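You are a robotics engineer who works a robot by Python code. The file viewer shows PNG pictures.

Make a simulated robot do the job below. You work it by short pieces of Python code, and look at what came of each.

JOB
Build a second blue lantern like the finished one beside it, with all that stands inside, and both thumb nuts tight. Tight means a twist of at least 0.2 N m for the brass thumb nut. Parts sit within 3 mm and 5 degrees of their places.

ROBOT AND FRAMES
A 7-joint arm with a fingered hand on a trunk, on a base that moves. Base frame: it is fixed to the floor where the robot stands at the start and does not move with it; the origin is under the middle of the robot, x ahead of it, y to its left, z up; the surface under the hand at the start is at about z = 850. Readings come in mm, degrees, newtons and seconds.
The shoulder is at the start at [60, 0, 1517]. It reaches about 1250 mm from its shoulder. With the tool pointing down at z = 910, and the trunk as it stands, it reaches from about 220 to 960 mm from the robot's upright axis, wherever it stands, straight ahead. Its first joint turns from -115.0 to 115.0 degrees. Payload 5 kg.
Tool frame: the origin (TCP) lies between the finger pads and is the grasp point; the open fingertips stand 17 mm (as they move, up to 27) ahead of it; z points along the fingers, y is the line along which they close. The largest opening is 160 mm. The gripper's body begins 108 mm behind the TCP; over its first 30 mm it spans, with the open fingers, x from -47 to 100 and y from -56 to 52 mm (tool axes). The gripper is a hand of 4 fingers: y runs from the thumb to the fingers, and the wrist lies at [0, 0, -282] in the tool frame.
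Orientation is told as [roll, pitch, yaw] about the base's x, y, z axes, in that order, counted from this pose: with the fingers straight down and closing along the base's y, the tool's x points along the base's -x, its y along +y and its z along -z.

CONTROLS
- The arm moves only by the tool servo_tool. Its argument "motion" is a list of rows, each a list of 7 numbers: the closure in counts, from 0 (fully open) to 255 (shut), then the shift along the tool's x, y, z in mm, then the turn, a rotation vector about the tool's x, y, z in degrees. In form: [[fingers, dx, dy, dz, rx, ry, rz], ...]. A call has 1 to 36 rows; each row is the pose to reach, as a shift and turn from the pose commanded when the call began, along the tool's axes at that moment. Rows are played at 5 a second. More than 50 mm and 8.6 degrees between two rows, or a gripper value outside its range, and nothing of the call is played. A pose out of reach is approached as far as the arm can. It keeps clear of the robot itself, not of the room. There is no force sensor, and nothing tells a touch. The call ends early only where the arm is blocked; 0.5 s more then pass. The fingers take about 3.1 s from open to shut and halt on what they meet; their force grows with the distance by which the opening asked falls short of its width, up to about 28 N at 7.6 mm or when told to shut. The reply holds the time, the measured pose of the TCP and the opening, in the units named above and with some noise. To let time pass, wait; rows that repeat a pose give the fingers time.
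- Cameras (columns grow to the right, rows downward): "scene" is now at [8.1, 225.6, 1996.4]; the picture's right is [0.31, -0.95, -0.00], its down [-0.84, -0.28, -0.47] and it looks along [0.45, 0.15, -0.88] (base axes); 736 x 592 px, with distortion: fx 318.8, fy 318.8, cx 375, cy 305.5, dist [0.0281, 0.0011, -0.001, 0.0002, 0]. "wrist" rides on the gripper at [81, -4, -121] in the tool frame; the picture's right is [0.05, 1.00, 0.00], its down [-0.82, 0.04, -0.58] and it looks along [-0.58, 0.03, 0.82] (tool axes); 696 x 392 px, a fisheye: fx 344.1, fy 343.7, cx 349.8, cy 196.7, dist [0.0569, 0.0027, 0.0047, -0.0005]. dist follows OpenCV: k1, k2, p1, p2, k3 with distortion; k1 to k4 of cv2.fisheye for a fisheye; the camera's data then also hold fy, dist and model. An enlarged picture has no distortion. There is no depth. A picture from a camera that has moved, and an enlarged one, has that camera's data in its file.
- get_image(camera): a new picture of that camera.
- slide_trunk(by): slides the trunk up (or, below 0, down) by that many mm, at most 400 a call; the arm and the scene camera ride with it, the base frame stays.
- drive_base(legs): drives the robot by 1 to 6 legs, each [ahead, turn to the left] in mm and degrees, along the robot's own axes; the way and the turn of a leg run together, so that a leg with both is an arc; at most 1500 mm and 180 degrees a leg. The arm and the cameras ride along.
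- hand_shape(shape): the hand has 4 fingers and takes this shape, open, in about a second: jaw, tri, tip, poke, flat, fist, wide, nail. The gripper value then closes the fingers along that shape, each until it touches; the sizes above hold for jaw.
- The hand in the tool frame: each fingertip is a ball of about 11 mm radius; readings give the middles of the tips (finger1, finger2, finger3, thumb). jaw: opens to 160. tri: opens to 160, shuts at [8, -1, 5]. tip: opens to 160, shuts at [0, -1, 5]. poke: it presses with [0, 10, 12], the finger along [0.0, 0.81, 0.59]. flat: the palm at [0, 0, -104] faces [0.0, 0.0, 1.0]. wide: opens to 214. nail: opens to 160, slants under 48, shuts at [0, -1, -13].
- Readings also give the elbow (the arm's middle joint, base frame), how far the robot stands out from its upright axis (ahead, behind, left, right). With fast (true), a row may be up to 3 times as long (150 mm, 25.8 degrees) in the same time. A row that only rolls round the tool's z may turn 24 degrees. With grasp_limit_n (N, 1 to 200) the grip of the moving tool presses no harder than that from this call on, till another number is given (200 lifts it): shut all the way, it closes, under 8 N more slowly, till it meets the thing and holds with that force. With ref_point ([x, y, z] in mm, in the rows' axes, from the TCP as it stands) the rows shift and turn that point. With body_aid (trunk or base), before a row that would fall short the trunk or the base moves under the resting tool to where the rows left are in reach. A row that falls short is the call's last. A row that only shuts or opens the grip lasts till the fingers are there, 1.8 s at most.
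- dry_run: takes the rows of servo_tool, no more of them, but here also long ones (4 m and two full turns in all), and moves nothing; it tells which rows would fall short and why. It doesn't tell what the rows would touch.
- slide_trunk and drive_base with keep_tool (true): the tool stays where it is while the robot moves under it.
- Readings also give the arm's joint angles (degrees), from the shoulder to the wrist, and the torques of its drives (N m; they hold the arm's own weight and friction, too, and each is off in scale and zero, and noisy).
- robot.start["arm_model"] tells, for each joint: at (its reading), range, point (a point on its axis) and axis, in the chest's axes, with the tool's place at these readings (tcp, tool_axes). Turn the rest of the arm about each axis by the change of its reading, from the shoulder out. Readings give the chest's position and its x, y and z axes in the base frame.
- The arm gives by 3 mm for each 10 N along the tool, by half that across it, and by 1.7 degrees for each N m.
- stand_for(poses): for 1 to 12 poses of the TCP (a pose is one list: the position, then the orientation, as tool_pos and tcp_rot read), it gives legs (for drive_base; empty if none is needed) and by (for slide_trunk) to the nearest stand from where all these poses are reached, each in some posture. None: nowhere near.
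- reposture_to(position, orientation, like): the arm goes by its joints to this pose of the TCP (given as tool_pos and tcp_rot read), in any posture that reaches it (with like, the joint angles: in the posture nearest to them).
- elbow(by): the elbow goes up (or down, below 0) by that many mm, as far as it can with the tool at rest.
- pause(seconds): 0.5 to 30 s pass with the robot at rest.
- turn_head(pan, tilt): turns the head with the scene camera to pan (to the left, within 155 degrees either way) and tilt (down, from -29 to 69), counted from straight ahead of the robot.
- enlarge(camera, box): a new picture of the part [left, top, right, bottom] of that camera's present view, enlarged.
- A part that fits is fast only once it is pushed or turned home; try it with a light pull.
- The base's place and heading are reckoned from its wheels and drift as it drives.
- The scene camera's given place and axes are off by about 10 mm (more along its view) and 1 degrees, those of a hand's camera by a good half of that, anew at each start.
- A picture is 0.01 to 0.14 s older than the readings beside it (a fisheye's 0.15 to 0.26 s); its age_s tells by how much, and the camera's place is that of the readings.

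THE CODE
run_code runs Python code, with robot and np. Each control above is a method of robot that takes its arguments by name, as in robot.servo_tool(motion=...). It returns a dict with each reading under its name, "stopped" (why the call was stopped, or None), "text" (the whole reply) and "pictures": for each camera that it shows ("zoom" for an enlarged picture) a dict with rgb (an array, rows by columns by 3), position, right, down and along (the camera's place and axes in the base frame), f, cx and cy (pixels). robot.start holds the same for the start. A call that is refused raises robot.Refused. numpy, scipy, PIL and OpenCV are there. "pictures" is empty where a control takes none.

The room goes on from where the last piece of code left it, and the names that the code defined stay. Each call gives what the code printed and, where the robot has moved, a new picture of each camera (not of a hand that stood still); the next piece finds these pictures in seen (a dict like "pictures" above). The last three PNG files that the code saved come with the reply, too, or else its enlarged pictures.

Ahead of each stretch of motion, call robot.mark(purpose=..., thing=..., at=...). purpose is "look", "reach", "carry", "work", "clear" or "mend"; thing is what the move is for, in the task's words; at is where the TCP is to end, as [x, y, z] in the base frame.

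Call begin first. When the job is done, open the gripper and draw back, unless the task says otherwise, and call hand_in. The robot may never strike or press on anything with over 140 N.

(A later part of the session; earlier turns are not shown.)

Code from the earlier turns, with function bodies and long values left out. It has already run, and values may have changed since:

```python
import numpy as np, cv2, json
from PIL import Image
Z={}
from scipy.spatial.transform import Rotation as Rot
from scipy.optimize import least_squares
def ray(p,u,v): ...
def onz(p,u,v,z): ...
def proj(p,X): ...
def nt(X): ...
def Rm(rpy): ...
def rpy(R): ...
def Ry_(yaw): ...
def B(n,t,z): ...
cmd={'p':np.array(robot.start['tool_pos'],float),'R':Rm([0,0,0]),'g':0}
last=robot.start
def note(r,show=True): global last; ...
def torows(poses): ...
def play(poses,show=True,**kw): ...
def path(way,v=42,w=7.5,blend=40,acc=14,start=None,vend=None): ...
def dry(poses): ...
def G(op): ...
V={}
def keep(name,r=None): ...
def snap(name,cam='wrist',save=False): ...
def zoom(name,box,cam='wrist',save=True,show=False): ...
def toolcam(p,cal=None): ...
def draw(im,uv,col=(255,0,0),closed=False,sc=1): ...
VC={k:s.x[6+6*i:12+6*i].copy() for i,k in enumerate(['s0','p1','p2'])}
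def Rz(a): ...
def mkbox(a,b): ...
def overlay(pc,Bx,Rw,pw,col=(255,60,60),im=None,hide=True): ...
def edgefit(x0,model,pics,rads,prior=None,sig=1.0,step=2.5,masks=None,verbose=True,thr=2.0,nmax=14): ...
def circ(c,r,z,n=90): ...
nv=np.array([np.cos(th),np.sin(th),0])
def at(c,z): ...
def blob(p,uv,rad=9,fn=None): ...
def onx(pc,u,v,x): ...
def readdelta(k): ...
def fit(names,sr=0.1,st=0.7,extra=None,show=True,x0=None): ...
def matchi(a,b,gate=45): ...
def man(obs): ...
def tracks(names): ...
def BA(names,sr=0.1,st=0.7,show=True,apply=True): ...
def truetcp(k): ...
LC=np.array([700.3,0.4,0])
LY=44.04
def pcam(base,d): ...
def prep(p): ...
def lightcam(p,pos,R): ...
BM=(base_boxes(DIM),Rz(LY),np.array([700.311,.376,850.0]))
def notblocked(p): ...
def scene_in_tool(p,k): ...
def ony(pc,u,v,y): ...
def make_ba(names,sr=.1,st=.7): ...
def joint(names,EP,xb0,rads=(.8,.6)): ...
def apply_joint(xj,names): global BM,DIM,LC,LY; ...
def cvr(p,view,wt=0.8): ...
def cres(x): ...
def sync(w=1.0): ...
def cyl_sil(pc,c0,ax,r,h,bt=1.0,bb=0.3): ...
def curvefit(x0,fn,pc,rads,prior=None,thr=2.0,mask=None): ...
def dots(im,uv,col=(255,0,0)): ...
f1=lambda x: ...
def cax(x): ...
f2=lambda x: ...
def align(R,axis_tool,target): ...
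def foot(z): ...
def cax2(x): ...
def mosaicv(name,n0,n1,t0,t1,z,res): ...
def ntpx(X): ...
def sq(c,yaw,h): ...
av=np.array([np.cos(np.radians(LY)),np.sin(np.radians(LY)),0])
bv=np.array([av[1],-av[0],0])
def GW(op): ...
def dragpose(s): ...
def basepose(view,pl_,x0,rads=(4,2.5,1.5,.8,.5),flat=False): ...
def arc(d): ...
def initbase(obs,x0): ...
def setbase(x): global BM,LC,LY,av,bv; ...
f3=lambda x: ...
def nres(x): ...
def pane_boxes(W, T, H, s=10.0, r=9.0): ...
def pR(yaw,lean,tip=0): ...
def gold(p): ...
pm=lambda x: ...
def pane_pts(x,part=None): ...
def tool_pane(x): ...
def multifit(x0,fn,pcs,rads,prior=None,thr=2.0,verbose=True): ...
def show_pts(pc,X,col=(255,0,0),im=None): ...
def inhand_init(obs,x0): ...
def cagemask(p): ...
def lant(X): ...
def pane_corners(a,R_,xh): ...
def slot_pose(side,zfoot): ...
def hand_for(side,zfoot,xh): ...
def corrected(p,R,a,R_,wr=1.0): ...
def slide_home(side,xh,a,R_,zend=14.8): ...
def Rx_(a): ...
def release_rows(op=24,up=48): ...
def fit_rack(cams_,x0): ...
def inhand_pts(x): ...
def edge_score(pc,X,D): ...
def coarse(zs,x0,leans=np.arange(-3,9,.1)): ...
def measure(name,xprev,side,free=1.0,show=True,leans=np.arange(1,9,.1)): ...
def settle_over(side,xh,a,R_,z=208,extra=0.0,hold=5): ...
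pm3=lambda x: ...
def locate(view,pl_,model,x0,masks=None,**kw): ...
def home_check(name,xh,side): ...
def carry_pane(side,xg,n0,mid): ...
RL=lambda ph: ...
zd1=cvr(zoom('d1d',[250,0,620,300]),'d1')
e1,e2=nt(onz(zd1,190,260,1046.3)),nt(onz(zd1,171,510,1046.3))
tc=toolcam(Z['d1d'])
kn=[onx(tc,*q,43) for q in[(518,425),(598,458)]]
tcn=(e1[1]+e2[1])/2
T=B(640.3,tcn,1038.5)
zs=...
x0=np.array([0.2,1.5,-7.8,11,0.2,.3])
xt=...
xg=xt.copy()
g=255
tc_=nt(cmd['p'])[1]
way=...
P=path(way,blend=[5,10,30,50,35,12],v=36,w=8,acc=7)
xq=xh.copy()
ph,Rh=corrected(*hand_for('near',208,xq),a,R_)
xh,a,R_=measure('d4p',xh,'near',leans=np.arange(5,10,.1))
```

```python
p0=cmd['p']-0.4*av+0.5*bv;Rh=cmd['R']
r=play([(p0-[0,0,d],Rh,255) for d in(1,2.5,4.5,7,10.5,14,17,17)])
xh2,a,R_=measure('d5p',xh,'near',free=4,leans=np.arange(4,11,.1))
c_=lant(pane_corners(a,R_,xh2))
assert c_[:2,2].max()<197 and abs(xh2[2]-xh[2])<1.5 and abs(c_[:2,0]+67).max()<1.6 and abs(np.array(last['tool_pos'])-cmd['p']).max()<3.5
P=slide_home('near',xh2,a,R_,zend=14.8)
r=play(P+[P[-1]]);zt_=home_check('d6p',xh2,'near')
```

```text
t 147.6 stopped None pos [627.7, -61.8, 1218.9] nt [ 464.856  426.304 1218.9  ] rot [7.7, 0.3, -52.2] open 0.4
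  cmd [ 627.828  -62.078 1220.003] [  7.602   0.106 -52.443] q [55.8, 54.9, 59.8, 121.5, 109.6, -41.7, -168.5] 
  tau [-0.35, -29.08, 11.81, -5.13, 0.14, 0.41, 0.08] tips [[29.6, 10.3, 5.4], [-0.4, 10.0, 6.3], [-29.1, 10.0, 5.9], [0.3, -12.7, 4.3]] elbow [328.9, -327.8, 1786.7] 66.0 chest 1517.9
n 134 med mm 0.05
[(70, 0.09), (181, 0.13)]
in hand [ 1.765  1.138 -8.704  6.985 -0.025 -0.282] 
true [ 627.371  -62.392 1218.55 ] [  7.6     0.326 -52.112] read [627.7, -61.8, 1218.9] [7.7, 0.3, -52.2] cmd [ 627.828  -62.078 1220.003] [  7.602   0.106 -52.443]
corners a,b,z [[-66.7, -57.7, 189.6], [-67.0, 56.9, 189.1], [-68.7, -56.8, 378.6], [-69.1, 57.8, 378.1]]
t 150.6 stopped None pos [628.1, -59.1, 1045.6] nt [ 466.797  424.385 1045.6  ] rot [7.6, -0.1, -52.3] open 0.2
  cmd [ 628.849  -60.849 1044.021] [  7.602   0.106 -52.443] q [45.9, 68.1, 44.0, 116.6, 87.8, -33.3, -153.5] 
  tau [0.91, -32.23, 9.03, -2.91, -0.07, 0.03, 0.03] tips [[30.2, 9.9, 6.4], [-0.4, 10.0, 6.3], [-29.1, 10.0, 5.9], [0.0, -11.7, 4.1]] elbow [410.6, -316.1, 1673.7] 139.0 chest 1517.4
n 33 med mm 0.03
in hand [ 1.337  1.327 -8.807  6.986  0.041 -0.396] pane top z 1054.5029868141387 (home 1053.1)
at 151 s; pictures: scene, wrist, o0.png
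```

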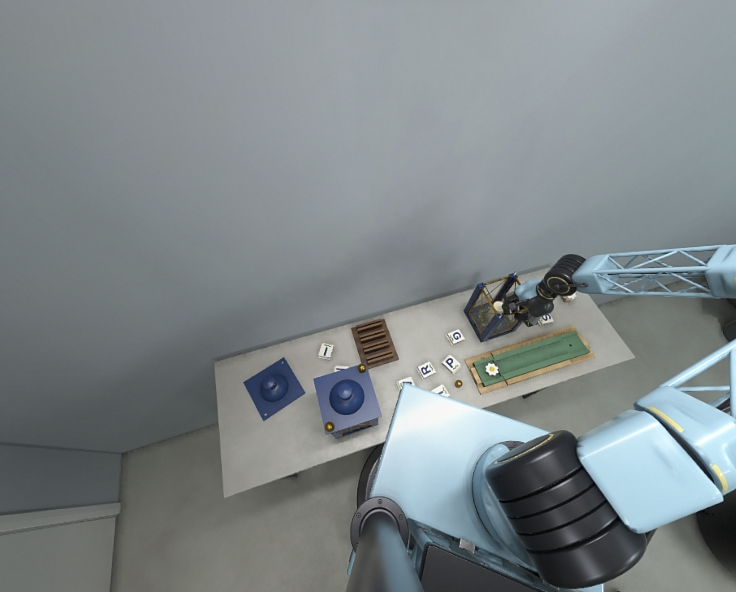

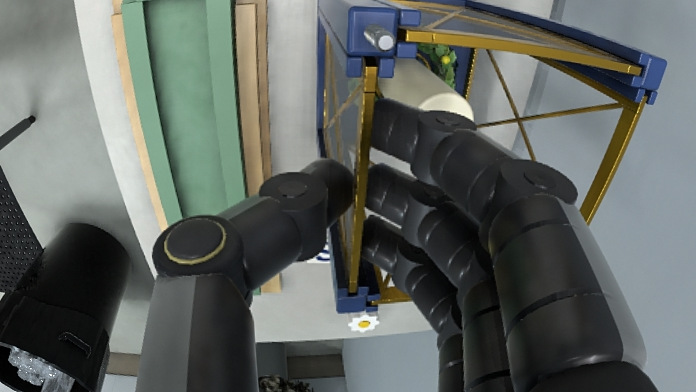

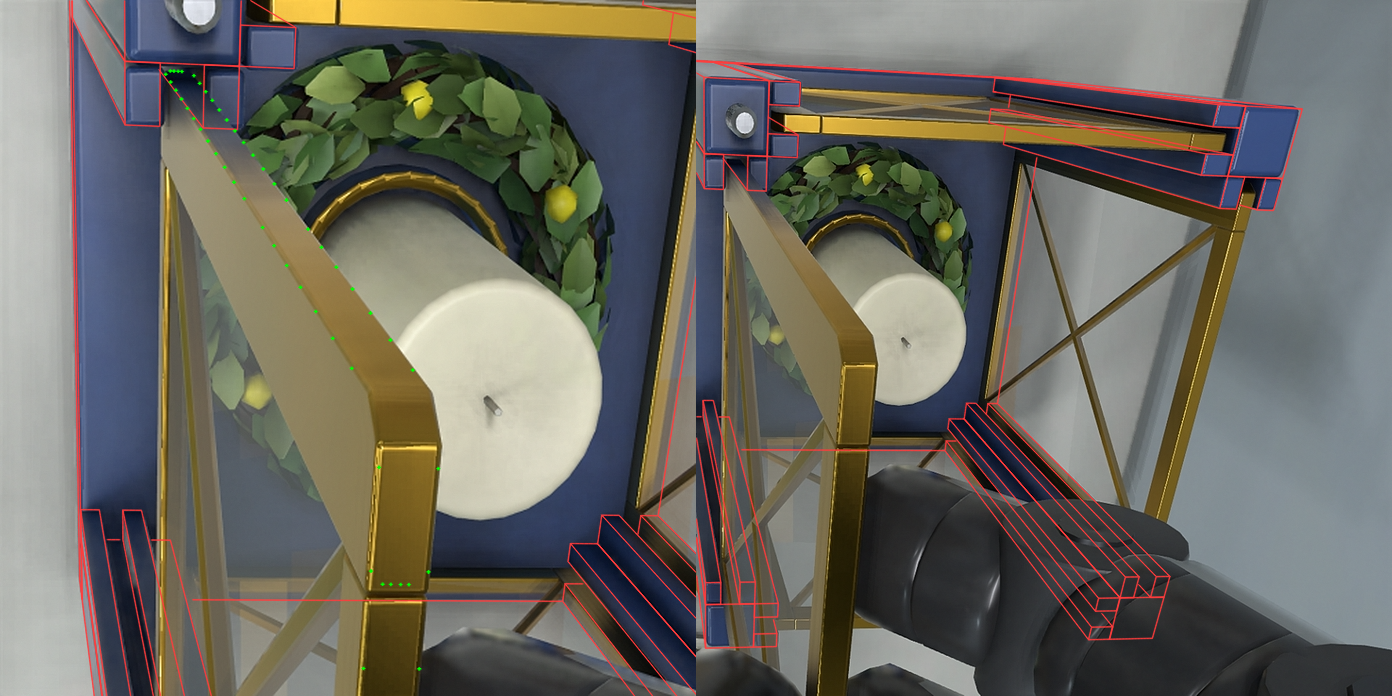

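```python
robot.mark(purpose='clear',thing='fourth pane',at=(cmd['p']+[0,0,100]).tolist())
p0=cmd['p']+[0,0,1];R=cmd['R']
P=[(p0,R,G(24))]*2+path([(p0+[0,0,35],R,G(26),24),(p0+[0,0,105],Ry_(-52)@Rx_(-3),G(70))],start=(p0,R,G(24)),v=34,blend=15)
r=play(P+[P[-1]]);keep('d7p');V['d7p']['w']=snap('d7pw');zoom('d7pa',[310,0,590,230])
AM=robot.start['arm_model'];AP=np.array(AM['point']);AX=np.array(AM['axis']);AX/=np.linalg.norm(AX,axis=1)[:,None];AQ=np.array(AM['at']);ARG=np.array(AM['range'])
def fk(q,chest=None):
    chest=np.array(last['chest position']) if chest is None else chest
    R=np.eye(3);t=np.zeros(3);pts=[]
    for i in range(7):
        pts.append(R@AP[i]+t+chest);Ri=Rot.from_rotvec(AX[i]*np.radians(q[i]-AQ[i])).as_matrix();t=t+R@(AP[i]-Ri@AP[i]);R=R@Ri
    return R@np.array(AM['tcp'])+t+chest,R@np.array(AM['tool_axes']).T,np.array(pts)
def ik(p,R,q0):
    f=lambda q:np.r_[fk(q)[0]-p,Rot.from_matrix(fk(q)[1].T@R).as_rotvec(degrees=True)*5,(q-q0)*.01]
    s=least_squares(f,np.clip(q0,ARG[:,0]+.1,ARG[:,1]-.1),bounds=(ARG[:,0],ARG[:,1]));return s.x,np.linalg.norm(s.fun[:6])
q0=np.array(last['joint angles']);print(fk(q0)[0],rpy(fk(q0)[1]))
HP=np.array([[x_,y_,z_] for x_ in(-45,45) for y_,z_ in((-60,10),(60,10),(-80,-55),(80,-55))]+[[100,-20,-120],[100,15,-120],[-64,0,-150]])
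tgt=B(500,100,1170);q1,e=ik(tgt,Ry_(0),np.array([-28,38,0,128,0,10,-50.]));print(q1,e)
for s_ in np.linspace(0,1,11):
    p_,R_,pts=fk(q0+(q1-q0)*s_);H=np.array([nt(h) for h in HP@R_.T+p_]);print(round(s_,1),nt(p_).round(),rpy(R_).round(),'max n',H[:,0].max().round(),'min z',H[:,2].min().round(),'elbow n',nt(pts[3])[0].round())
RC=np.array([157.1,672.4,0])
P=path([(B(500,100,1170),Ry_(0),G(80)),(B(530,-330,1150),Ry_(55),G(80)),(at(RC,1060),Ry_(64.7),G(76))],blend=80);dry(P)
```

```text
t 152.8 stopped None pos [628.8, -60.8, 1150.3] nt [ 466.336  426.165 1150.3  ] rot [3.0, 0.0, -52.0] open 48.2
  cmd [ 628.849  -60.849 1150.021] [  3.   0. -52.] q [48.8, 59.7, 52.6, 118.2, 104.9, -42.6, -164.8] 
  tau [0.41, -31.19, 10.98, -4.48, 0.32, 0.03, 0.04] tips [[29.7, 35.3, 7.2], [-0.5, 35.5, 6.0], [-29.5, 35.5, 5.6], [-0.1, -37.5, 3.3]] elbow [377.5, -311.2, 1743.5] 115.0 chest 1516.7
[ 629.844  -60.686 1150.325] [  3.024   0.007 -52.059]
[-27.39   35.826   1.669 133.417  -5.182  10.814 -56.173] 0.00025099883116418907
0.0 [ 467.  427. 1150.] [  3.   0. -52.] max n 545.0 min z 1137.0 elbow n 116.0
0.1 [ 504.  414. 1140.] [  6.  -6. -49.] max n 580.0 min z 1120.0 elbow n 170.0
0.2 [ 540.  390. 1137.] [  9. -11. -44.] max n 615.0 min z 1109.0 elbow n 219.0
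0.3 [ 573.  354. 1137.] [ 13. -13. -39.] max n 643.0 min z 1104.0 elbow n 262.0
0.4 [ 596.  308. 1138.] [ 15. -14. -34.] max n 667.0 min z 1103.0 elbow n 300.0
0.5 [ 607.  258. 1140.] [ 17. -13. -27.] max n 679.0 min z 1104.0 elbow n 330.0
0.6 [ 604.  208. 1142.] [ 17. -10. -21.] max n 678.0 min z 1108.0 elbow n 353.0
0.7 [ 588.  164. 1145.] [ 15.  -8. -15.] max n 663.0 min z 1115.0 elbow n 368.0
0.8 [ 563.  129. 1150.] [11. -4. -9.] max n 639.0 min z 1125.0 elbow n 377.0
0.9 [ 532.  108. 1158.] [ 6. -2. -4.] max n 612.0 min z 1140.0 elbow n 378.0
1.0 [ 500.  100. 1170.] [-0. -0. -0.] max n 584.0 min z 1160.0 elbow n 372.0
would fall short: row 15, 16, 17, 18, 19, 20, 21, 22, 23, 24, 25 (row 15: joint 7 at its end (1 is at the shoulder); short by 11.0 mm and 2.0 degrees; another posture of the arm reaches the last pose; with body_aid the robot looks for a place from which the rows are in reach)
fingertips at the last pose, as now bent (base frame): [[106.0, 664.0, 1053.0], [118.0, 691.0, 1054.0], [131.0, 718.0, 1054.0], [198.0, 653.0, 1056.0]]
at 153 s; pictures: scene, wrist, d7pa.png
```

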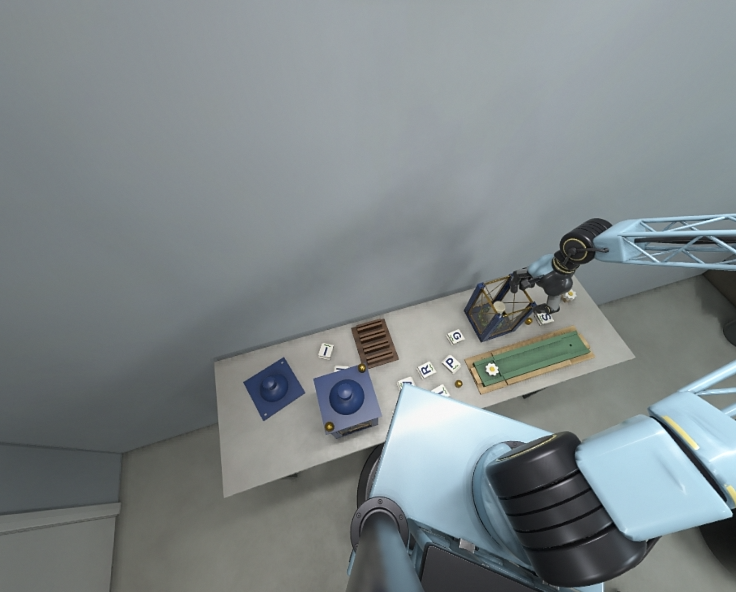

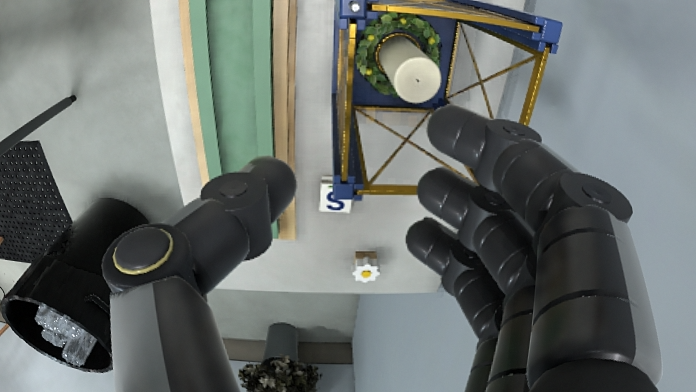

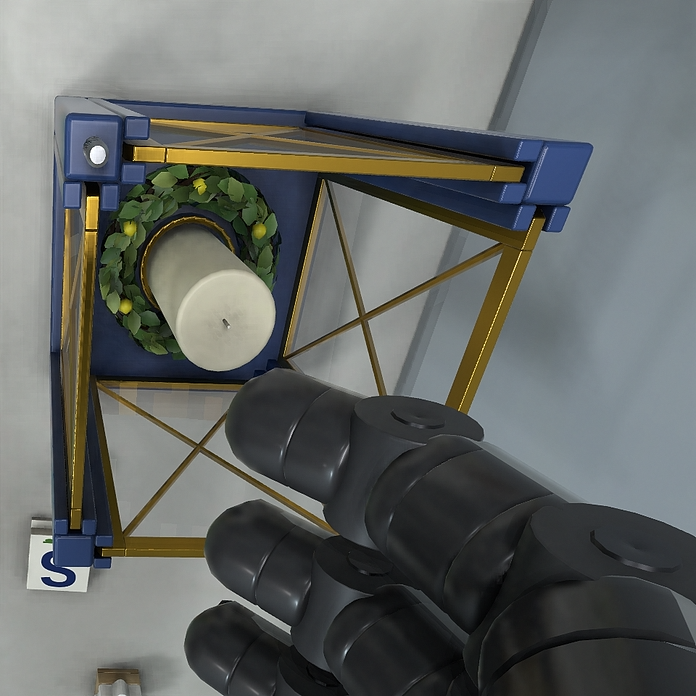

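```python
plc=[Z['d7pa'],zoom('d7pb',[325,0,465,120],save=False)]
xx,cs=locate('d7p',plc,BM,readdelta('d7p'),masks=[cagemask(p) for p in plc]);VC['d7p']=xx;print(truetcp('d7p')[0],last['tool_pos'])
c0=cs[0]
def onplane(pc,uv,p0_,nrm): o,d=ray(pc,*uv);return o+d*((p0_-o)@nrm)/(d@nrm)
print('far top',lant(onplane(c0,(521,249),LC+67*av,av)),'right top',lant(onplane(c0,(125,547),LC+67*bv,bv)))
for nm,uv in(('near seams',[(91,231),(76,509)]),('left seams',[(166,156),(493,173)])):
    Q=np.array([onz(c0,*q,1053.1) for q in uv]);print(nm,lant(Q),'spacing',np.linalg.norm(Q[0]-Q[1]))
Bw=np.array([onz(cs[1],*blob(cs[1],proj(cs[1],onz(c0,*q,883))[0],20),883) for q in[(126,306),(130,228),(200,186),(259,231)]])
sF=least_squares(lambda c:np.linalg.norm(Bw[:,:2]-c,axis=1)-39.6,LC[:2]);d=np.r_[sF.x,0]-LC;print('wreath off a,b',d@av,d@bv,sF.fun)
for n_,t_,z_,yw in((440,150,1180,0),(420,220,1180,0),(400,280,1180,-10),(430,150,1180,20),(380,300,1190,-20)):
    q1,e=ik(B(n_,t_,z_),Ry_(yw),np.array([-20,35,0,135,0,10,-60.]));mx=0;mz=1e4
    for s_ in np.linspace(0,1,21):
        p_,R_,pts=fk(q0+(q1-q0)*s_);H=np.array([nt(h) for h in HP@R_.T+p_]);mx=max(mx,H[:,0].max());mz=min(mz,H[:,2].min())
    print(n_,t_,z_,yw,q1.round(),round(e,2),'max n',round(mx),'min z',round(mz))
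Image.fromarray(overlay(cs[1],*BM)).save('o0.png')
```

```text
[(252, 0.17), (66, 0.09)]
[ 628.864  -61.063 1148.952] [628.8, -60.8, 1150.3]
far top [[ 67.    -46.508 201.281]] right top [[-46.161  67.    201.239]]
near seams [[-66.149 -46.245 204.1  ]
 [-66.422  48.226 204.1  ]] spacing 94.47096600947036
left seams [[-46.48  -66.011 204.1  ]
 [ 48.009 -66.358 204.1  ]] spacing 94.48972951955326
wreath off a,b 0.030597772943848026 -1.5824143658977932 [ 0.663 -0.376  0.393  0.265]
440 150 1180 0 [-20.  33.   1. 140.  -5.   7. -65.] 0.0 max n 636 min z 1106
420 220 1180 0 [ -9.  33.   2. 139.  -8.   8. -72.] 0.0 max n 619 min z 1108
400 280 1180 -10 [ -1.  33.   2. 137.  -6.   9. -72.] 0.0 max n 600 min z 1107
430 150 1180 20 [-18.  32.   3. 141. -14.   7. -76.] 0.0 max n 640 min z 1110
380 300 1190 -20 [  2.  32.   1. 138.  -2.  10. -69.] 0.0 max n 583 min z 1110
at 153 s; pictures: o0.png
```

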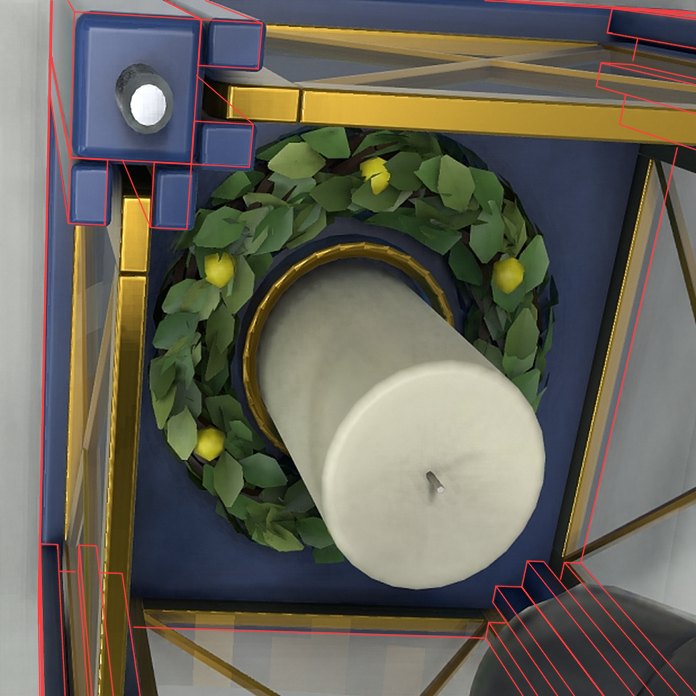

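```python
tgt=B(425,215,1180);q1,e=ik(tgt,Ry_(0),np.array([-10,33,1,138,-6,9,-72.]))
robot.mark(purpose='reach',thing='roof',at=at(RC,905).tolist())
r=robot.reposture_to(position=tgt.round(1).tolist(),orientation=[0,0,0],like=q1.round(1).tolist())
cmd['p']=tgt.round(1);cmd['R']=Ry_(0);note(r);print(r['text'].split('\n')[0:1])
assert not r['stopped'] and np.linalg.norm(np.array(r['tool_pos'])-tgt)<6
P=path([(B(540,-40,1150),Ry_(30),G(74)),(B(535,-380,1110),Ry_(60),G(74)),(at(RC,1020),Ry_(64.7),G(74)),(at(RC,975),Ry_(64.7),G(74),24)],blend=[70,60,20],v=44);print(len(P));dry(P)
print([(round(nt(p[0])[0]),round(nt(p[0])[1]),round(p[0][2])) for p in P])
r=play(P+[P[-1]]);keep('r1');V['r1']['w']=snap('r1w');zoom('r1a',[200,0,500,300]);
```

```text
t 158.0 stopped None pos [468.8, 82.8, 1179.6] nt [ 424.607  215.263 1179.6  ] rot [0.1, -0.1, -0.2] open 69.1
  cmd [ 469.    83.2 1180. ] [0. 0. 0.] q [-9.6, 33.2, 2.0, 138.8, -7.5, 8.0, -71.1] 
  tau [-0.5, -24.76, -0.52, -4.34, 0.38, 0.02, 0.15] tips [[30.3, 45.3, 7.0], [-0.5, 44.6, 6.3], [-29.5, 45.6, 5.6], [0.2, -47.0, 4.2]] elbow [367.0, 53.1, 1911.5] 325.0 chest 1517.6
['time: 158.0']
21
every row is in reach
fingertips at the last pose, as now bent (base frame): [[104.0, 665.0, 968.0], [116.0, 692.0, 969.0], [129.0, 719.0, 969.0], [200.0, 652.0, 971.0]]
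[(429, 207, 1179), (438, 187, 1177), (453, 154, 1173), (470, 114, 1168), (488, 75, 1164), (506, 35, 1159), (522, -5, 1154), (534, -46, 1149), (539, -89, 1144), (539, -133, 1139), (538, -176, 1134), (537, -219, 1129), (537, -262, 1124), (536, -306, 1119), (535, -348, 1111), (534, -387, 1091), (532, -416, 1059), (530, -436, 1029), (529, -443, 1005), (529, -443, 984), (529, -443, 975)]
t 162.9 stopped None pos [158.0, 673.7, 974.5] nt [ 530.853 -443.881  974.5  ] rot [-0.2, 0.0, 64.5] open 72.8
  cmd [157.1 672.4 975. ] [ 0.   0.  64.7] q [-77.5, 67.4, 5.8, 92.2, -15.4, 21.3, -60.4] 
  tau [-0.17, -42.02, 1.2, -6.51, 0.36, -0.09, 0.05] tips [[30.1, 46.5, 5.4], [-0.2, 46.5, 5.9], [-30.6, 46.0, 5.6], [-0.5, -49.0, 4.1]] elbow [158.8, 465.1, 1669.0] 406.0 chest 1518.1
at 163 s; pictures: scene, wrist, r1a.png
```

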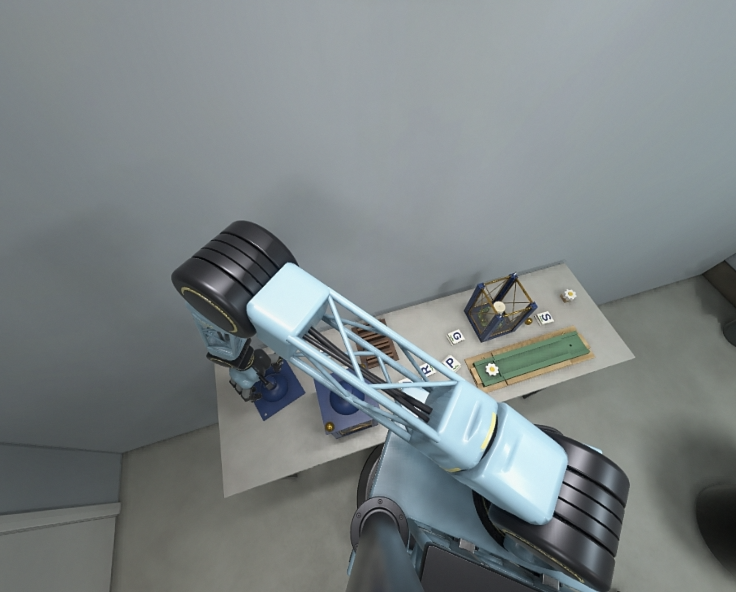

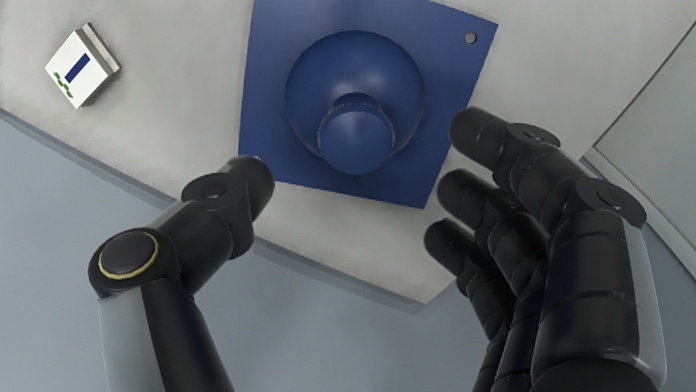

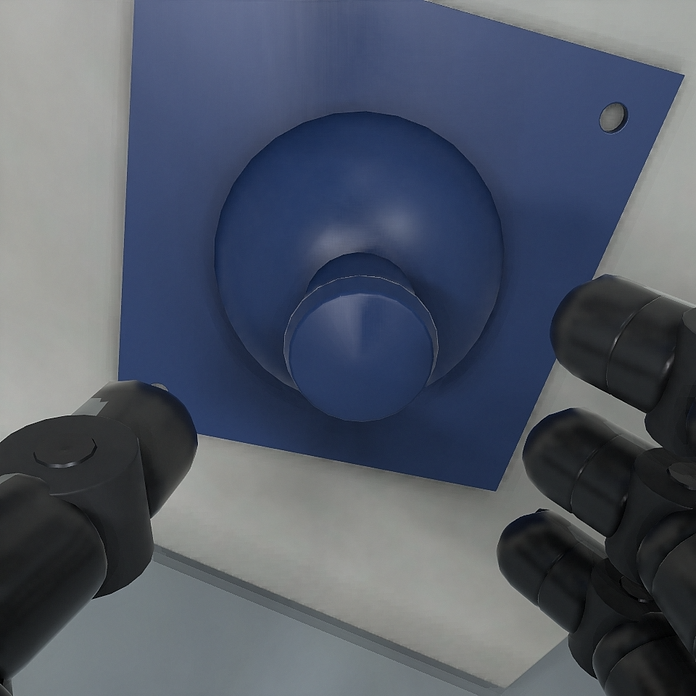

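```python
ra=cvr(prep(Z['r1a']),'r1');rh=cvr(prep(zoom('r1h',[445,10,505,70],save=False)),'r1');rk=cvr(prep(zoom('r1k',[305,80,405,185],save=False)),'r1');rc=cvr(prep(Z['c1r']),'c1')
print([onz(ra,*q,853) for q in[(685,74),(497,491)]],[onz(rc,*q,853) for q in[(77,185),(570,130),(657,467)]])
rmod=lambda x:([mkbox([-x[4],-x[4],0],[x[4],x[4],x[5]])],Rz(x[3]),x[:3])
Q=np.array([onz(ra,*q,853) for q in[(685,74),(497,491)]]);e=Q[1]-Q[0];yw=np.degrees(np.arctan2(e[1],e[0]));ctr=Q.mean(0)+Rz(yw)@[0,-np.linalg.norm(e)/2,0];print(yw,ctr,np.linalg.norm(e))
xr=edgefit([ctr[0],ctr[1],849,yw,np.linalg.norm(e)/2,4],rmod,[lambda x:ra,lambda x:rh],[2,1.2,.7],masks=[notblocked(ra),notblocked(rh)],nmax=40,prior=lambda x:np.r_[(x[2]-849)/.05]);print(xr)
def rl(X): return Rz(xr[3]).T@(np.array(X)-xr[:3])
ims=[overlay(c,*rmod(xr)) for c in(rh,rk,rc)]
hc=xr[:3]+Rz(xr[3])@[-67,67,0]
for z_ in(849,849+xr[5]): draw(ims[0],proj(rh,circ(hc,4,z_)),(0,255,0))
for r_,z_ in((17,886),(20,915),(18,925)):
    draw(ims[1],proj(rk,circ(xr,r_,z_)),(0,255,0));draw(ims[2],proj(rc,circ(xr,r_,z_)),(0,255,0))
Image.fromarray(np.hstack(ims[:2])).save('o0.png');Image.fromarray(np.clip(ims[2][330:580,230:480].astype(float)*1.5,0,255).astype('u1').repeat(3,0).repeat(3,1)).save('o1.png')
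```

```text
[array([ 42.06 , 655.749, 853.   ]), array([137.866, 791.671, 853.   ])] [array([176.513, 560.904, 853.   ]), array([ 42.139, 656.667, 853.   ]), array([138.34 , 792.264, 853.   ])]
54.82168419707787 [157.924 675.807 853.   ] 166.29376306029812
[(130, 0.03), (33, 0.05)]
[157.344 673.614 849.     54.551  81.195   9.551]
at 163 s; pictures: o0.png, o1.png
```

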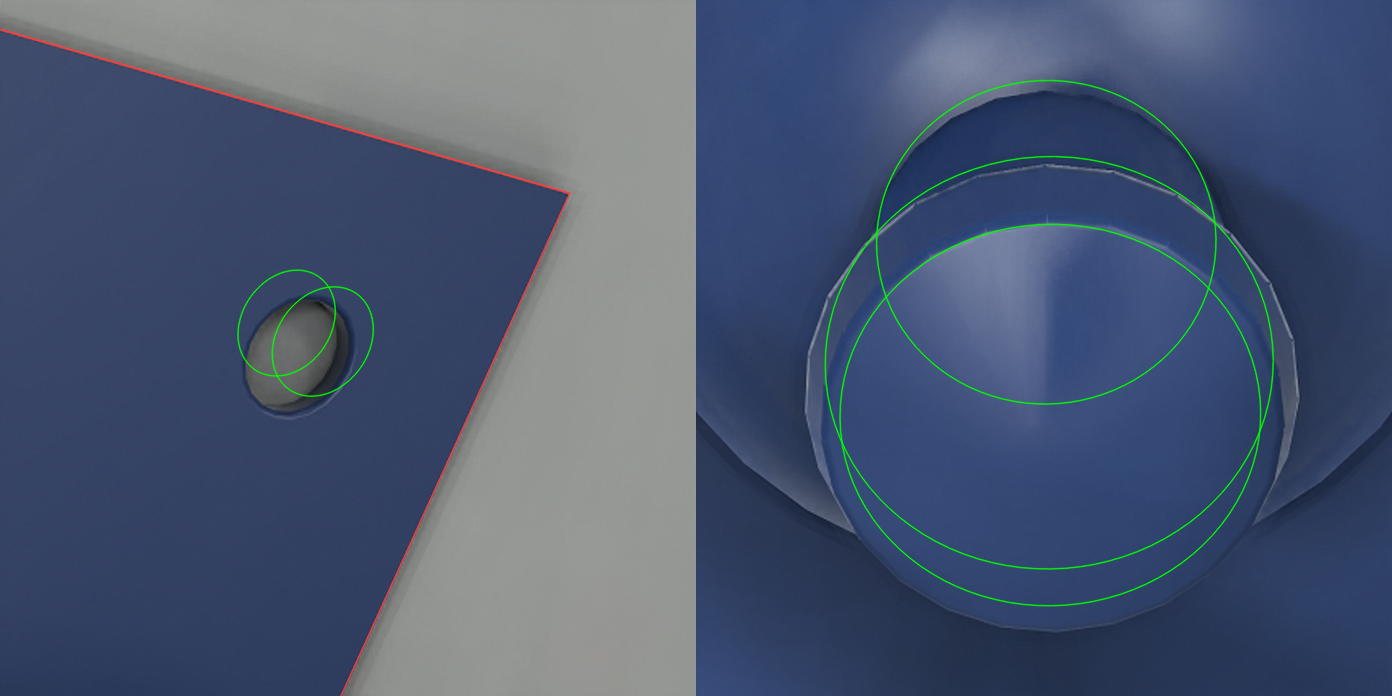

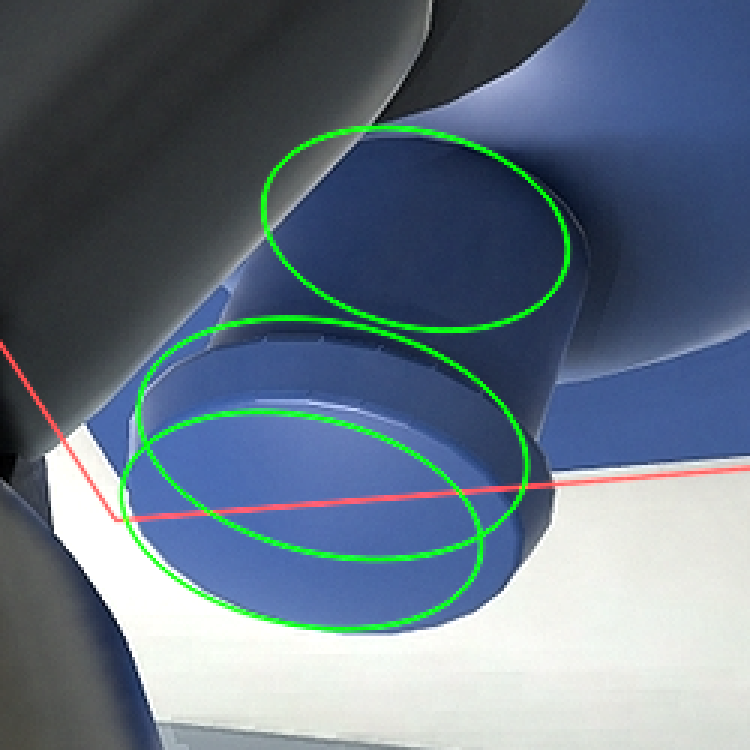

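```python
rb=cvr(prep(Z['c1b']),'c1')
def shifted(c,d): q=dict(c);q['position']=c['position']+d;return q
xr=edgefit([157.9,675.5,849,54.8,83,4,0,0,0],rmod,[lambda x:ra,lambda x:rh,lambda x:shifted(rc,x[6:9]),lambda x:shifted(rb,x[6:9])],[1.5,1,.6],masks=[notblocked(c) for c in(ra,rh,rc,rb)],nmax=40,prior=lambda x:np.r_[(x[2]-849)/.05,x[6:9]/1.0]*3);print(xr)
rc2=shifted(rc,xr[6:9]);rb2=shifted(rb,xr[6:9])
def circfit(pts,x0,fixc=None):
    def f(x): return np.concatenate([[np.linalg.norm(onz(c,*q,x[1])[:2]-(xr[:2] if fixc is None else fixc))-x[0] for q in qs] for c,qs in pts])
    s=least_squares(f,x0);return s.x,s.fun.round(1)
cz=lambda qs:[(230+u/3,330+v/3) for u,v in qs]
print('neck foot',circfit([(rk,[(186,205),(218,150),(255,117),(300,98),(352,91),(402,98),(450,120),(487,153),(517,205)]),(rc2,cz([(380,137),(450,141),(510,165),(560,205),(587,250)]))],[18,886]))
print('cap low rim',circfit([(rk,[(110,412),(112,355),(132,297),(220,203),(281,175),(351,165),(418,171),(483,196),(574,283),(597,340),(602,400)]),(rc2,cz([(265,335),(325,337),(385,350),(440,370),(530,440),(553,490),(150,385),(130,430)]))],[21,918]))
print('cap top rim',circfit([(rk,[(350,225),(260,243),(170,320),(140,440),(200,560),(350,625),(500,570),(570,450),(540,320),(440,243)]),(rc2,cz([(290,402),(380,415),(470,465),(520,545),(380,630),(200,575),(140,490),(190,418)]))],[19,924]))
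hole_top=[(245,375),(258,333),(290,302),(325,298),(350,320),(352,355),(335,393),(305,415),(270,414)]
Hh=np.array([onz(rh,*q,849+xr[5]) for q in hole_top]);s=least_squares(lambda c:np.linalg.norm(Hh[:,:2]-c[:2],axis=1)-c[2],[62,660,4]);print('hole',s.x,rl(np.r_[s.x[:2],849]))
ims=[overlay(c,*rmod(xr)) for c in(rh,rb2)];Image.fromarray(np.hstack(ims)).save('o0.png')
```

```text
[(133, 0.04), (33, 0.06), (104, 0.06), (20, 0.04)]
[158.086 675.603 849.001  54.549  83.238   3.62   -0.164  -0.615  -0.113]
neck foot (array([ 17.875, 885.819]), array([-0.3, -0. ,  0.2,  0.1,  0.1,  0.1,  0.1, -0. , -0.1, -0. ,  0.2,
       -0.1, -0.3,  0.1]))
cap low rim (array([ 21.983, 916.939]), array([-0.2, -0.1, -0.1, -0. ,  0.1,  0.1,  0.2,  0.2,  0.2,  0.2,  0.2,
        0.4,  0.2, -0.2, -0.2, -0.4, -0.1, -0.1, -0.3]))
cap top rim (array([ 19.016, 922.466]), array([ 0. ,  0.2, -0.1, -0.3, -0.3,  0.5,  0.1, -0. , -0.1, -0.2, -0.3,
        0.2, -0. ,  0.9,  0.5, -0.6, -0.4, -0. ]))
hole [ 64.237 660.036   4.489] [-67.113  67.421  -0.001]
at 163 s; pictures: o0.png
```

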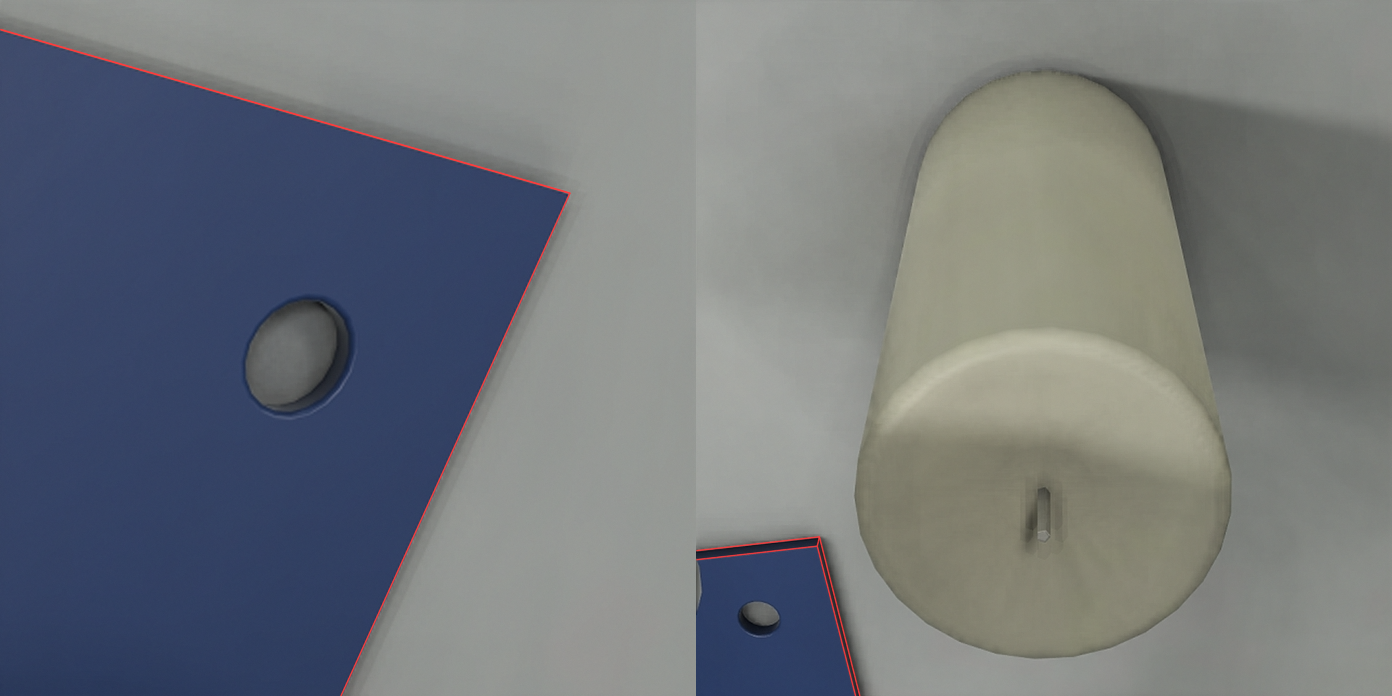

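```python
sync(.8);RC=np.r_[xr[:2],0];RY=Ry_(xr[3]+10);yv=RY[:,1]
T=at(RC,907.5)-1.5*yv
P=path([(at(T,945),RY,G(66),18),(T,RY,G(58),14)],blend=5,acc=7)+[(T,RY,G(8))]*2
robot.mark(purpose='reach',thing='roof',at=T.tolist())
r=play(P,grasp_limit_n=20);keep('r2');V['r2']['w']=snap('r2w');zoom('r2a',[190,0,540,300]);
```

```text
t 166.2 stopped None pos [158.8, 673.9, 906.9] nt [ 531.613 -443.561  906.9  ] rot [0.1, 0.1, 64.4] open 24.9
  cmd [159.44  674.958 907.5  ] [ 0.     0.    64.549] q [-77.5, 74.5, 5.6, 86.9, -16.3, 19.4, -60.2] 
  tau [-0.29, -43.22, 1.63, -6.04, 0.22, -0.12, 0.05] tips [[30.5, 14.2, 4.1], [-0.4, 29.5, 6.6], [-30.1, 12.6, 3.1], [-0.5, -22.7, 3.2]] elbow [163.5, 481.3, 1609.9] 420.0 chest 1518.1
at 166 s; pictures: scene, wrist, r2a.png
```

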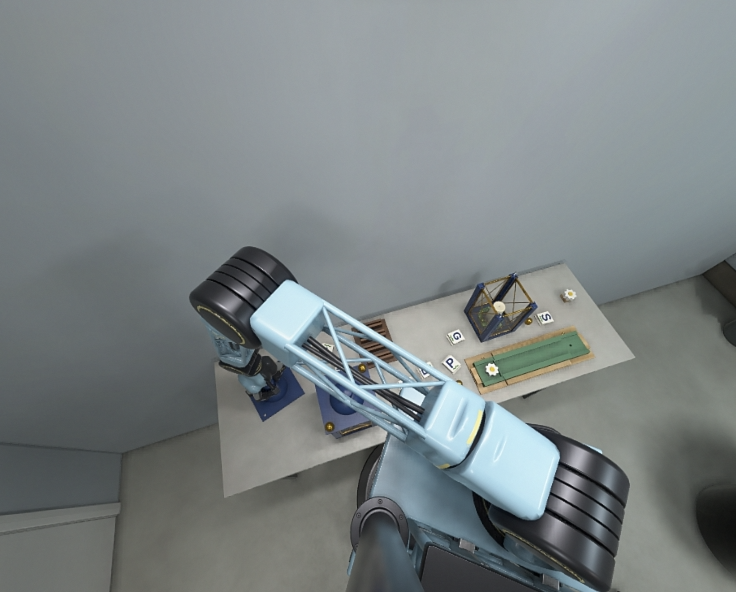

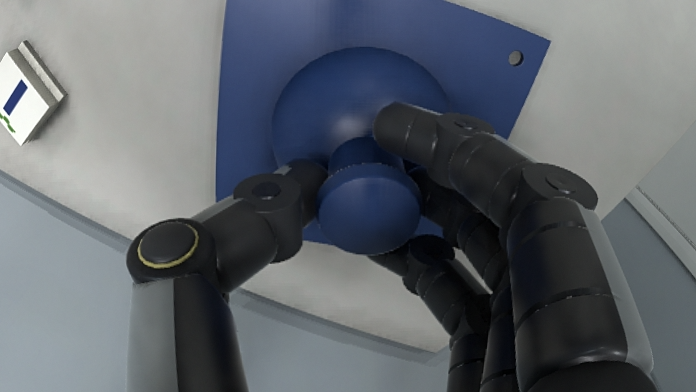

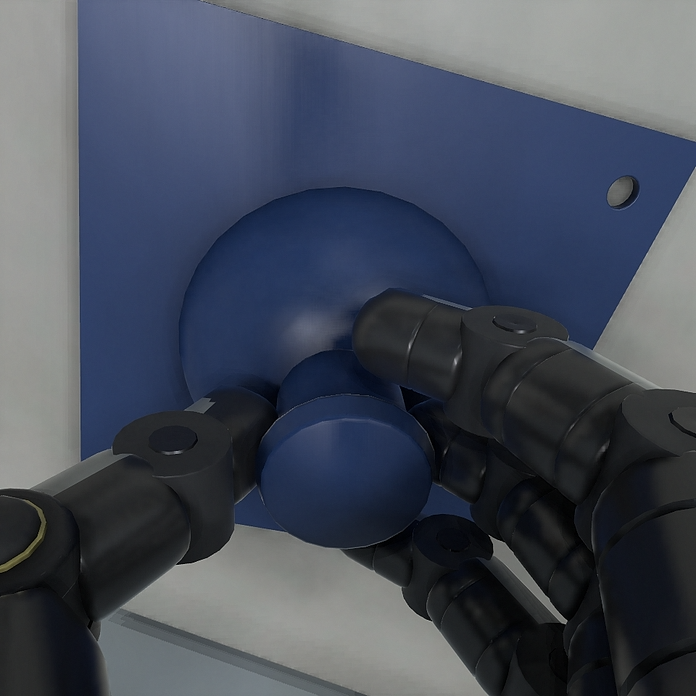

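```python
RT_=3.3;RA=83.2
def roof_tool(x):
    # x: plate underside centre in tool, rotvec; roof axes like the tool's (z down)
    return [mkbox([-RA,-RA,-RT_],[RA,RA,0])],Rot.from_rotvec([x[3],x[4],0],degrees=True).as_matrix()@Rz(x[5]),x[:3]
def roof_pts(x):
    _,R,p=roof_tool(x);X=[];D=[]
    for s_ in np.linspace(-80,80,33):
        for q,d in(([RA,s_,-RT_],[0,1,0]),([s_,RA,-RT_],[1,0,0]),([s_,-RA,-RT_],[1,0,0]),([-RA,s_,-RT_],[0,1,0])):
            if q[0]==-RA and not -60<s_<-25: continue
            if q[1]==RA and s_<15: continue
            if q[1]==-RA and s_<-45: continue
            X.append(q);D.append(d)
    for c,r_,z_,an in(((67.2,67.2),4.4,-RT_,np.arange(0,360,20)),((0,0),22,-68,np.arange(-75,76,10)),((0,0),19.2,-73.4,np.arange(130,231,10))):
        for a_ in np.radians(an): X.append([c[0]+r_*np.cos(a_),c[1]+r_*np.sin(a_),z_]);D.append([-np.sin(a_),np.cos(a_),0])
    return np.array(X,float)@R.T+p,np.array(D,float)@R.T
def roof_measure(name,x0,rads=(4,2.5,1.5,.8,.5),show=True):
    zs=[toolcam(prep(zoom(name+k,b,save=False))) for k,b in dict(a=[190,0,570,300],h=[470,5,570,105],k=[300,140,440,270]).items()]
    x=multifit(x0,roof_pts,zs,list(rads));print('roof in hand',x)
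    if show: Image.fromarray(np.hstack([show_pts(c,roof_pts(x)[0],(0,255,0)) for c in zs[:2]])).save('o0.png')
    return x,zs
xo,_=roof_measure('r2',[0,4,58,0,0,10],show=False)
g=cmd['g'];p0=cmd['p'].copy()
robot.mark(purpose='carry',thing='roof',at=at(LC,1112).tolist())
P=path([(p0+[0,0,42],RY,g)],v=10,acc=4)
r=play(P+[P[-1]]);keep('r3');V['r3']['w']=snap('r3w');xo,_=roof_measure('r3',xo)
```

```text
n 139 med mm 0.05
roof in hand [-0.109  4.568 57.61   0.22  -0.2    9.785]
t 167.8 stopped None pos [159.0, 675.2, 948.5] nt [ 532.554 -444.48   948.5  ] rot [-0.2, -0.1, 64.6] open 21.3
  cmd [159.44  674.958 949.5  ] [ 0.     0.    64.549] q [-77.3, 70.1, 5.9, 90.2, -16.4, 20.7, -59.7] 
  tau [0.79, -43.51, 1.62, -7.57, 0.24, 0.18, 0.06] tips [[29.9, 10.0, 2.7], [-0.5, 31.5, 7.6], [-29.5, 10.0, 3.8], [0.3, -21.6, 3.1]] elbow [162.1, 475.8, 1648.7] 415.0 chest 1518.0
n 151 med mm 0.04
roof in hand [-0.423  2.874 58.802  3.708 -0.47   9.823]
at 168 s; pictures: scene, wrist, o0.png
```

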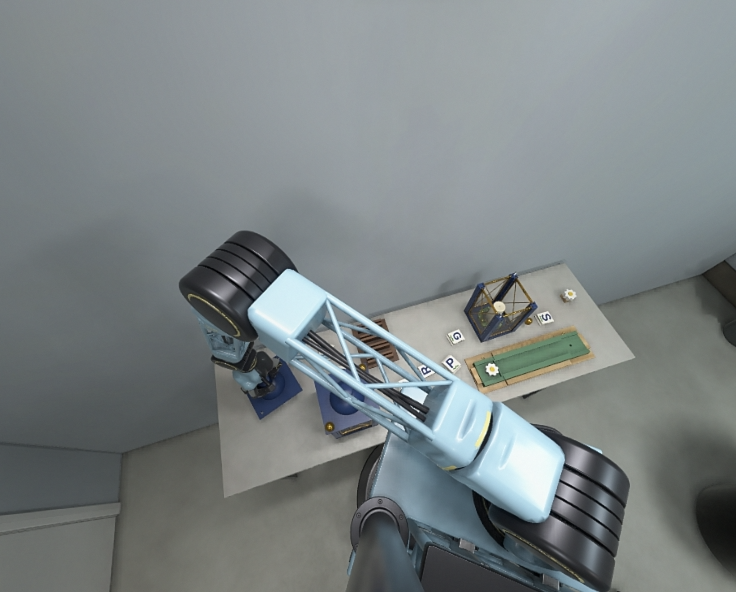

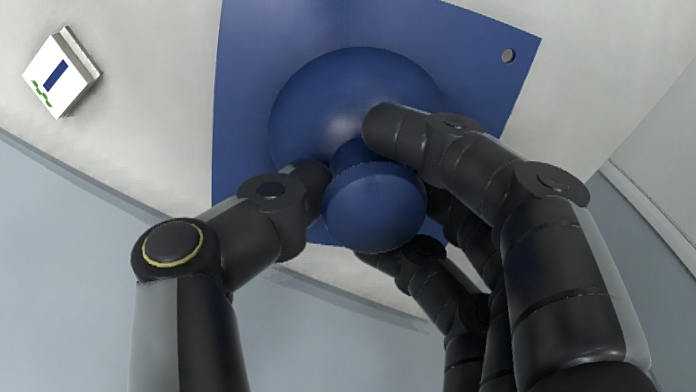

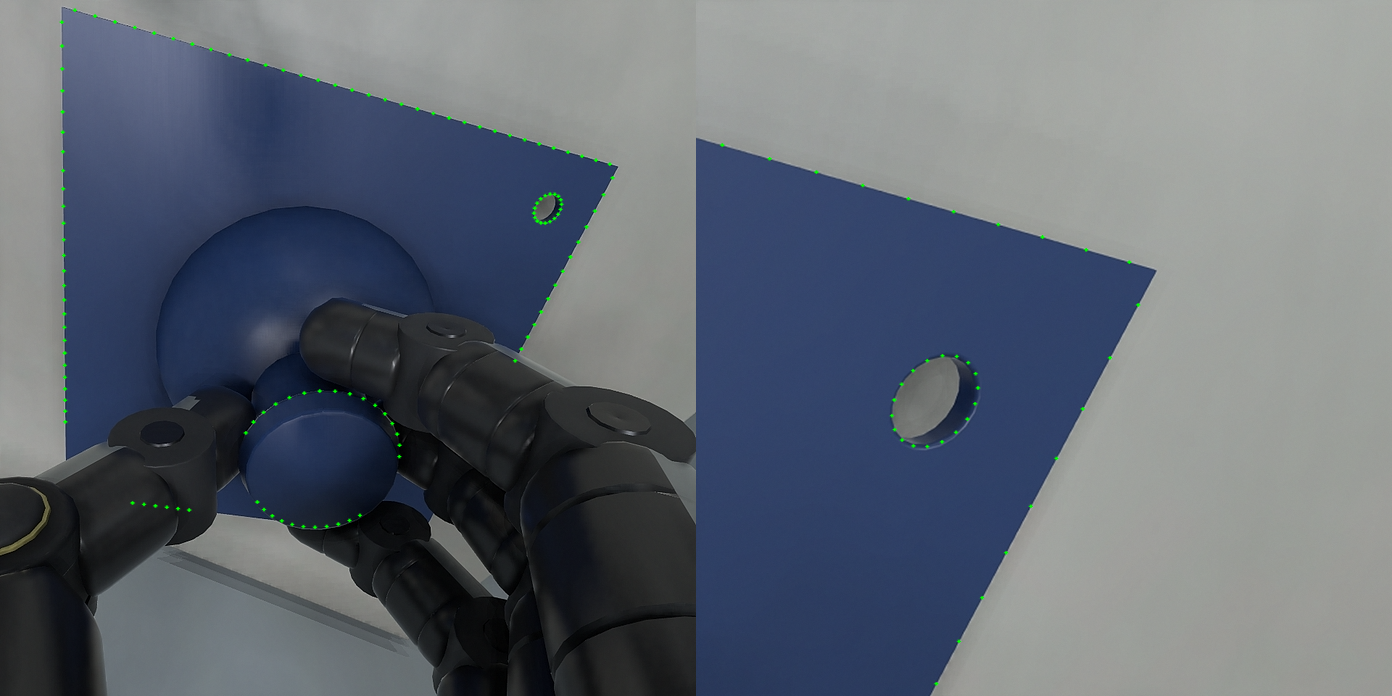

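```python
def roof_hand(z,x):
    Rh=Ry_(LY)@roof_tool(x)[1].T
    return at(LC,z)-Rh@x[:3],Rh
xg=xo.copy();xg[3]+=.3;xg[1]-=.3
ph,Rh=roof_hand(1077.5,xg);print(ph,rpy(Rh));p0=cmd['p'].copy()
Rm1=Ry_(62)@Rx_(-3.5)
P=path([(at(p0,1160)+12*nv,Rm1,g),(B(555,-100,1166),Ry_(52)@Rx_(-4),g),(at(ph-110*bv+10*nv,1160),Rh,g),(at(ph,1158),Rh,g,22),(ph,Rh,g,9)],blend=[50,60,40,12],v=38,acc=8)
print(len(P));dry(P)
def roofbox(p_,R_):
    _,Rr,pr_=roof_tool(xg);C=np.array([nt(p_+R_@(pr_+Rr@[a*RA,b*RA,0])) for a in(1,-1) for b in(1,-1)]);return (round(C[:,0].min()),round(C[:,0].max()),round(C[:,1].max()),round(C[:,2].min()))
print([roofbox(*p[:2]) for p in P])
r=play(P+[P[-1]]*3);keep('r4');V['r4']['w']=snap('r4w');xo,zs=roof_measure('r4',xg)
zoom('r4s',[455,250,560,350],'scene');
```

```text
[ 685.053  -22.335 1135.98 ] [ 4.008  0.47  48.191]
36
every row is in reach
fingertips at the last pose, as now bent (base frame): [[657.0, -39.0, 1134.0], [661.0, -2.0, 1131.0], [697.0, 6.0, 1134.0], [700.0, -37.0, 1132.0]]
[(428, 637, -342, 890), (429, 637, -342, 904), (430, 638, -343, 926), (432, 639, -344, 956), (434, 641, -345, 993), (436, 642, -346, 1032), (439, 644, -344, 1070), (442, 645, -321, 1097), (444, 645, -285, 1101), (447, 645, -248, 1102), (449, 645, -212, 1103), (452, 645, -176, 1104), (454, 645, -140, 1104), (457, 645, -104, 1105), (459, 644, -67, 1106), (461, 644, -31, 1106), (462, 643, 6, 1106), (462, 642, 42, 1106), (461, 640, 80, 1106), (461, 638, 117, 1105), (460, 637, 154, 1105), (459, 635, 191, 1104), (458, 633, 228, 1104), (458, 632, 265, 1103), (457, 630, 302, 1103), (456, 628, 339, 1102), (455, 627, 373, 1102), (455, 625, 399, 1101), (453, 624, 420, 1101), (452, 623, 442, 1101), (451, 621, 464, 1100), (449, 620, 485, 1100), (448, 619, 501, 1099), (448, 618, 508, 1092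), (448, 618, 508, 1083), (448, 618, 508, 1078)]
t 176.1 stopped None pos [684.0, -22.2, 1135.0] nt [ 533.655  428.44  1135.   ] rot [3.9, 0.4, 48.5] open 20.1
  cmd [ 685.053  -22.335 1135.98 ] [ 4.008  0.47  48.191] q [16.8, 50.5, 17.8, 105.7, -23.1, 30.8, -122.8] 
  tau [-0.22, -38.77, 3.76, -8.79, 0.39, 0.16, 0.05] tips [[29.9, 10.0, 2.7], [-0.3, 30.1, 7.8], [-29.5, 10.0, 3.8], [0.0, -22.2, 4.7]] elbow [456.9, -105.7, 1805.3] 302.0 chest 1516.9
n 131 med mm 0.04
roof in hand [-0.697  3.41  59.494  2.342 -0.054  9.717]
at 176 s; pictures: scene, wrist, o0.png, r4s.png
```

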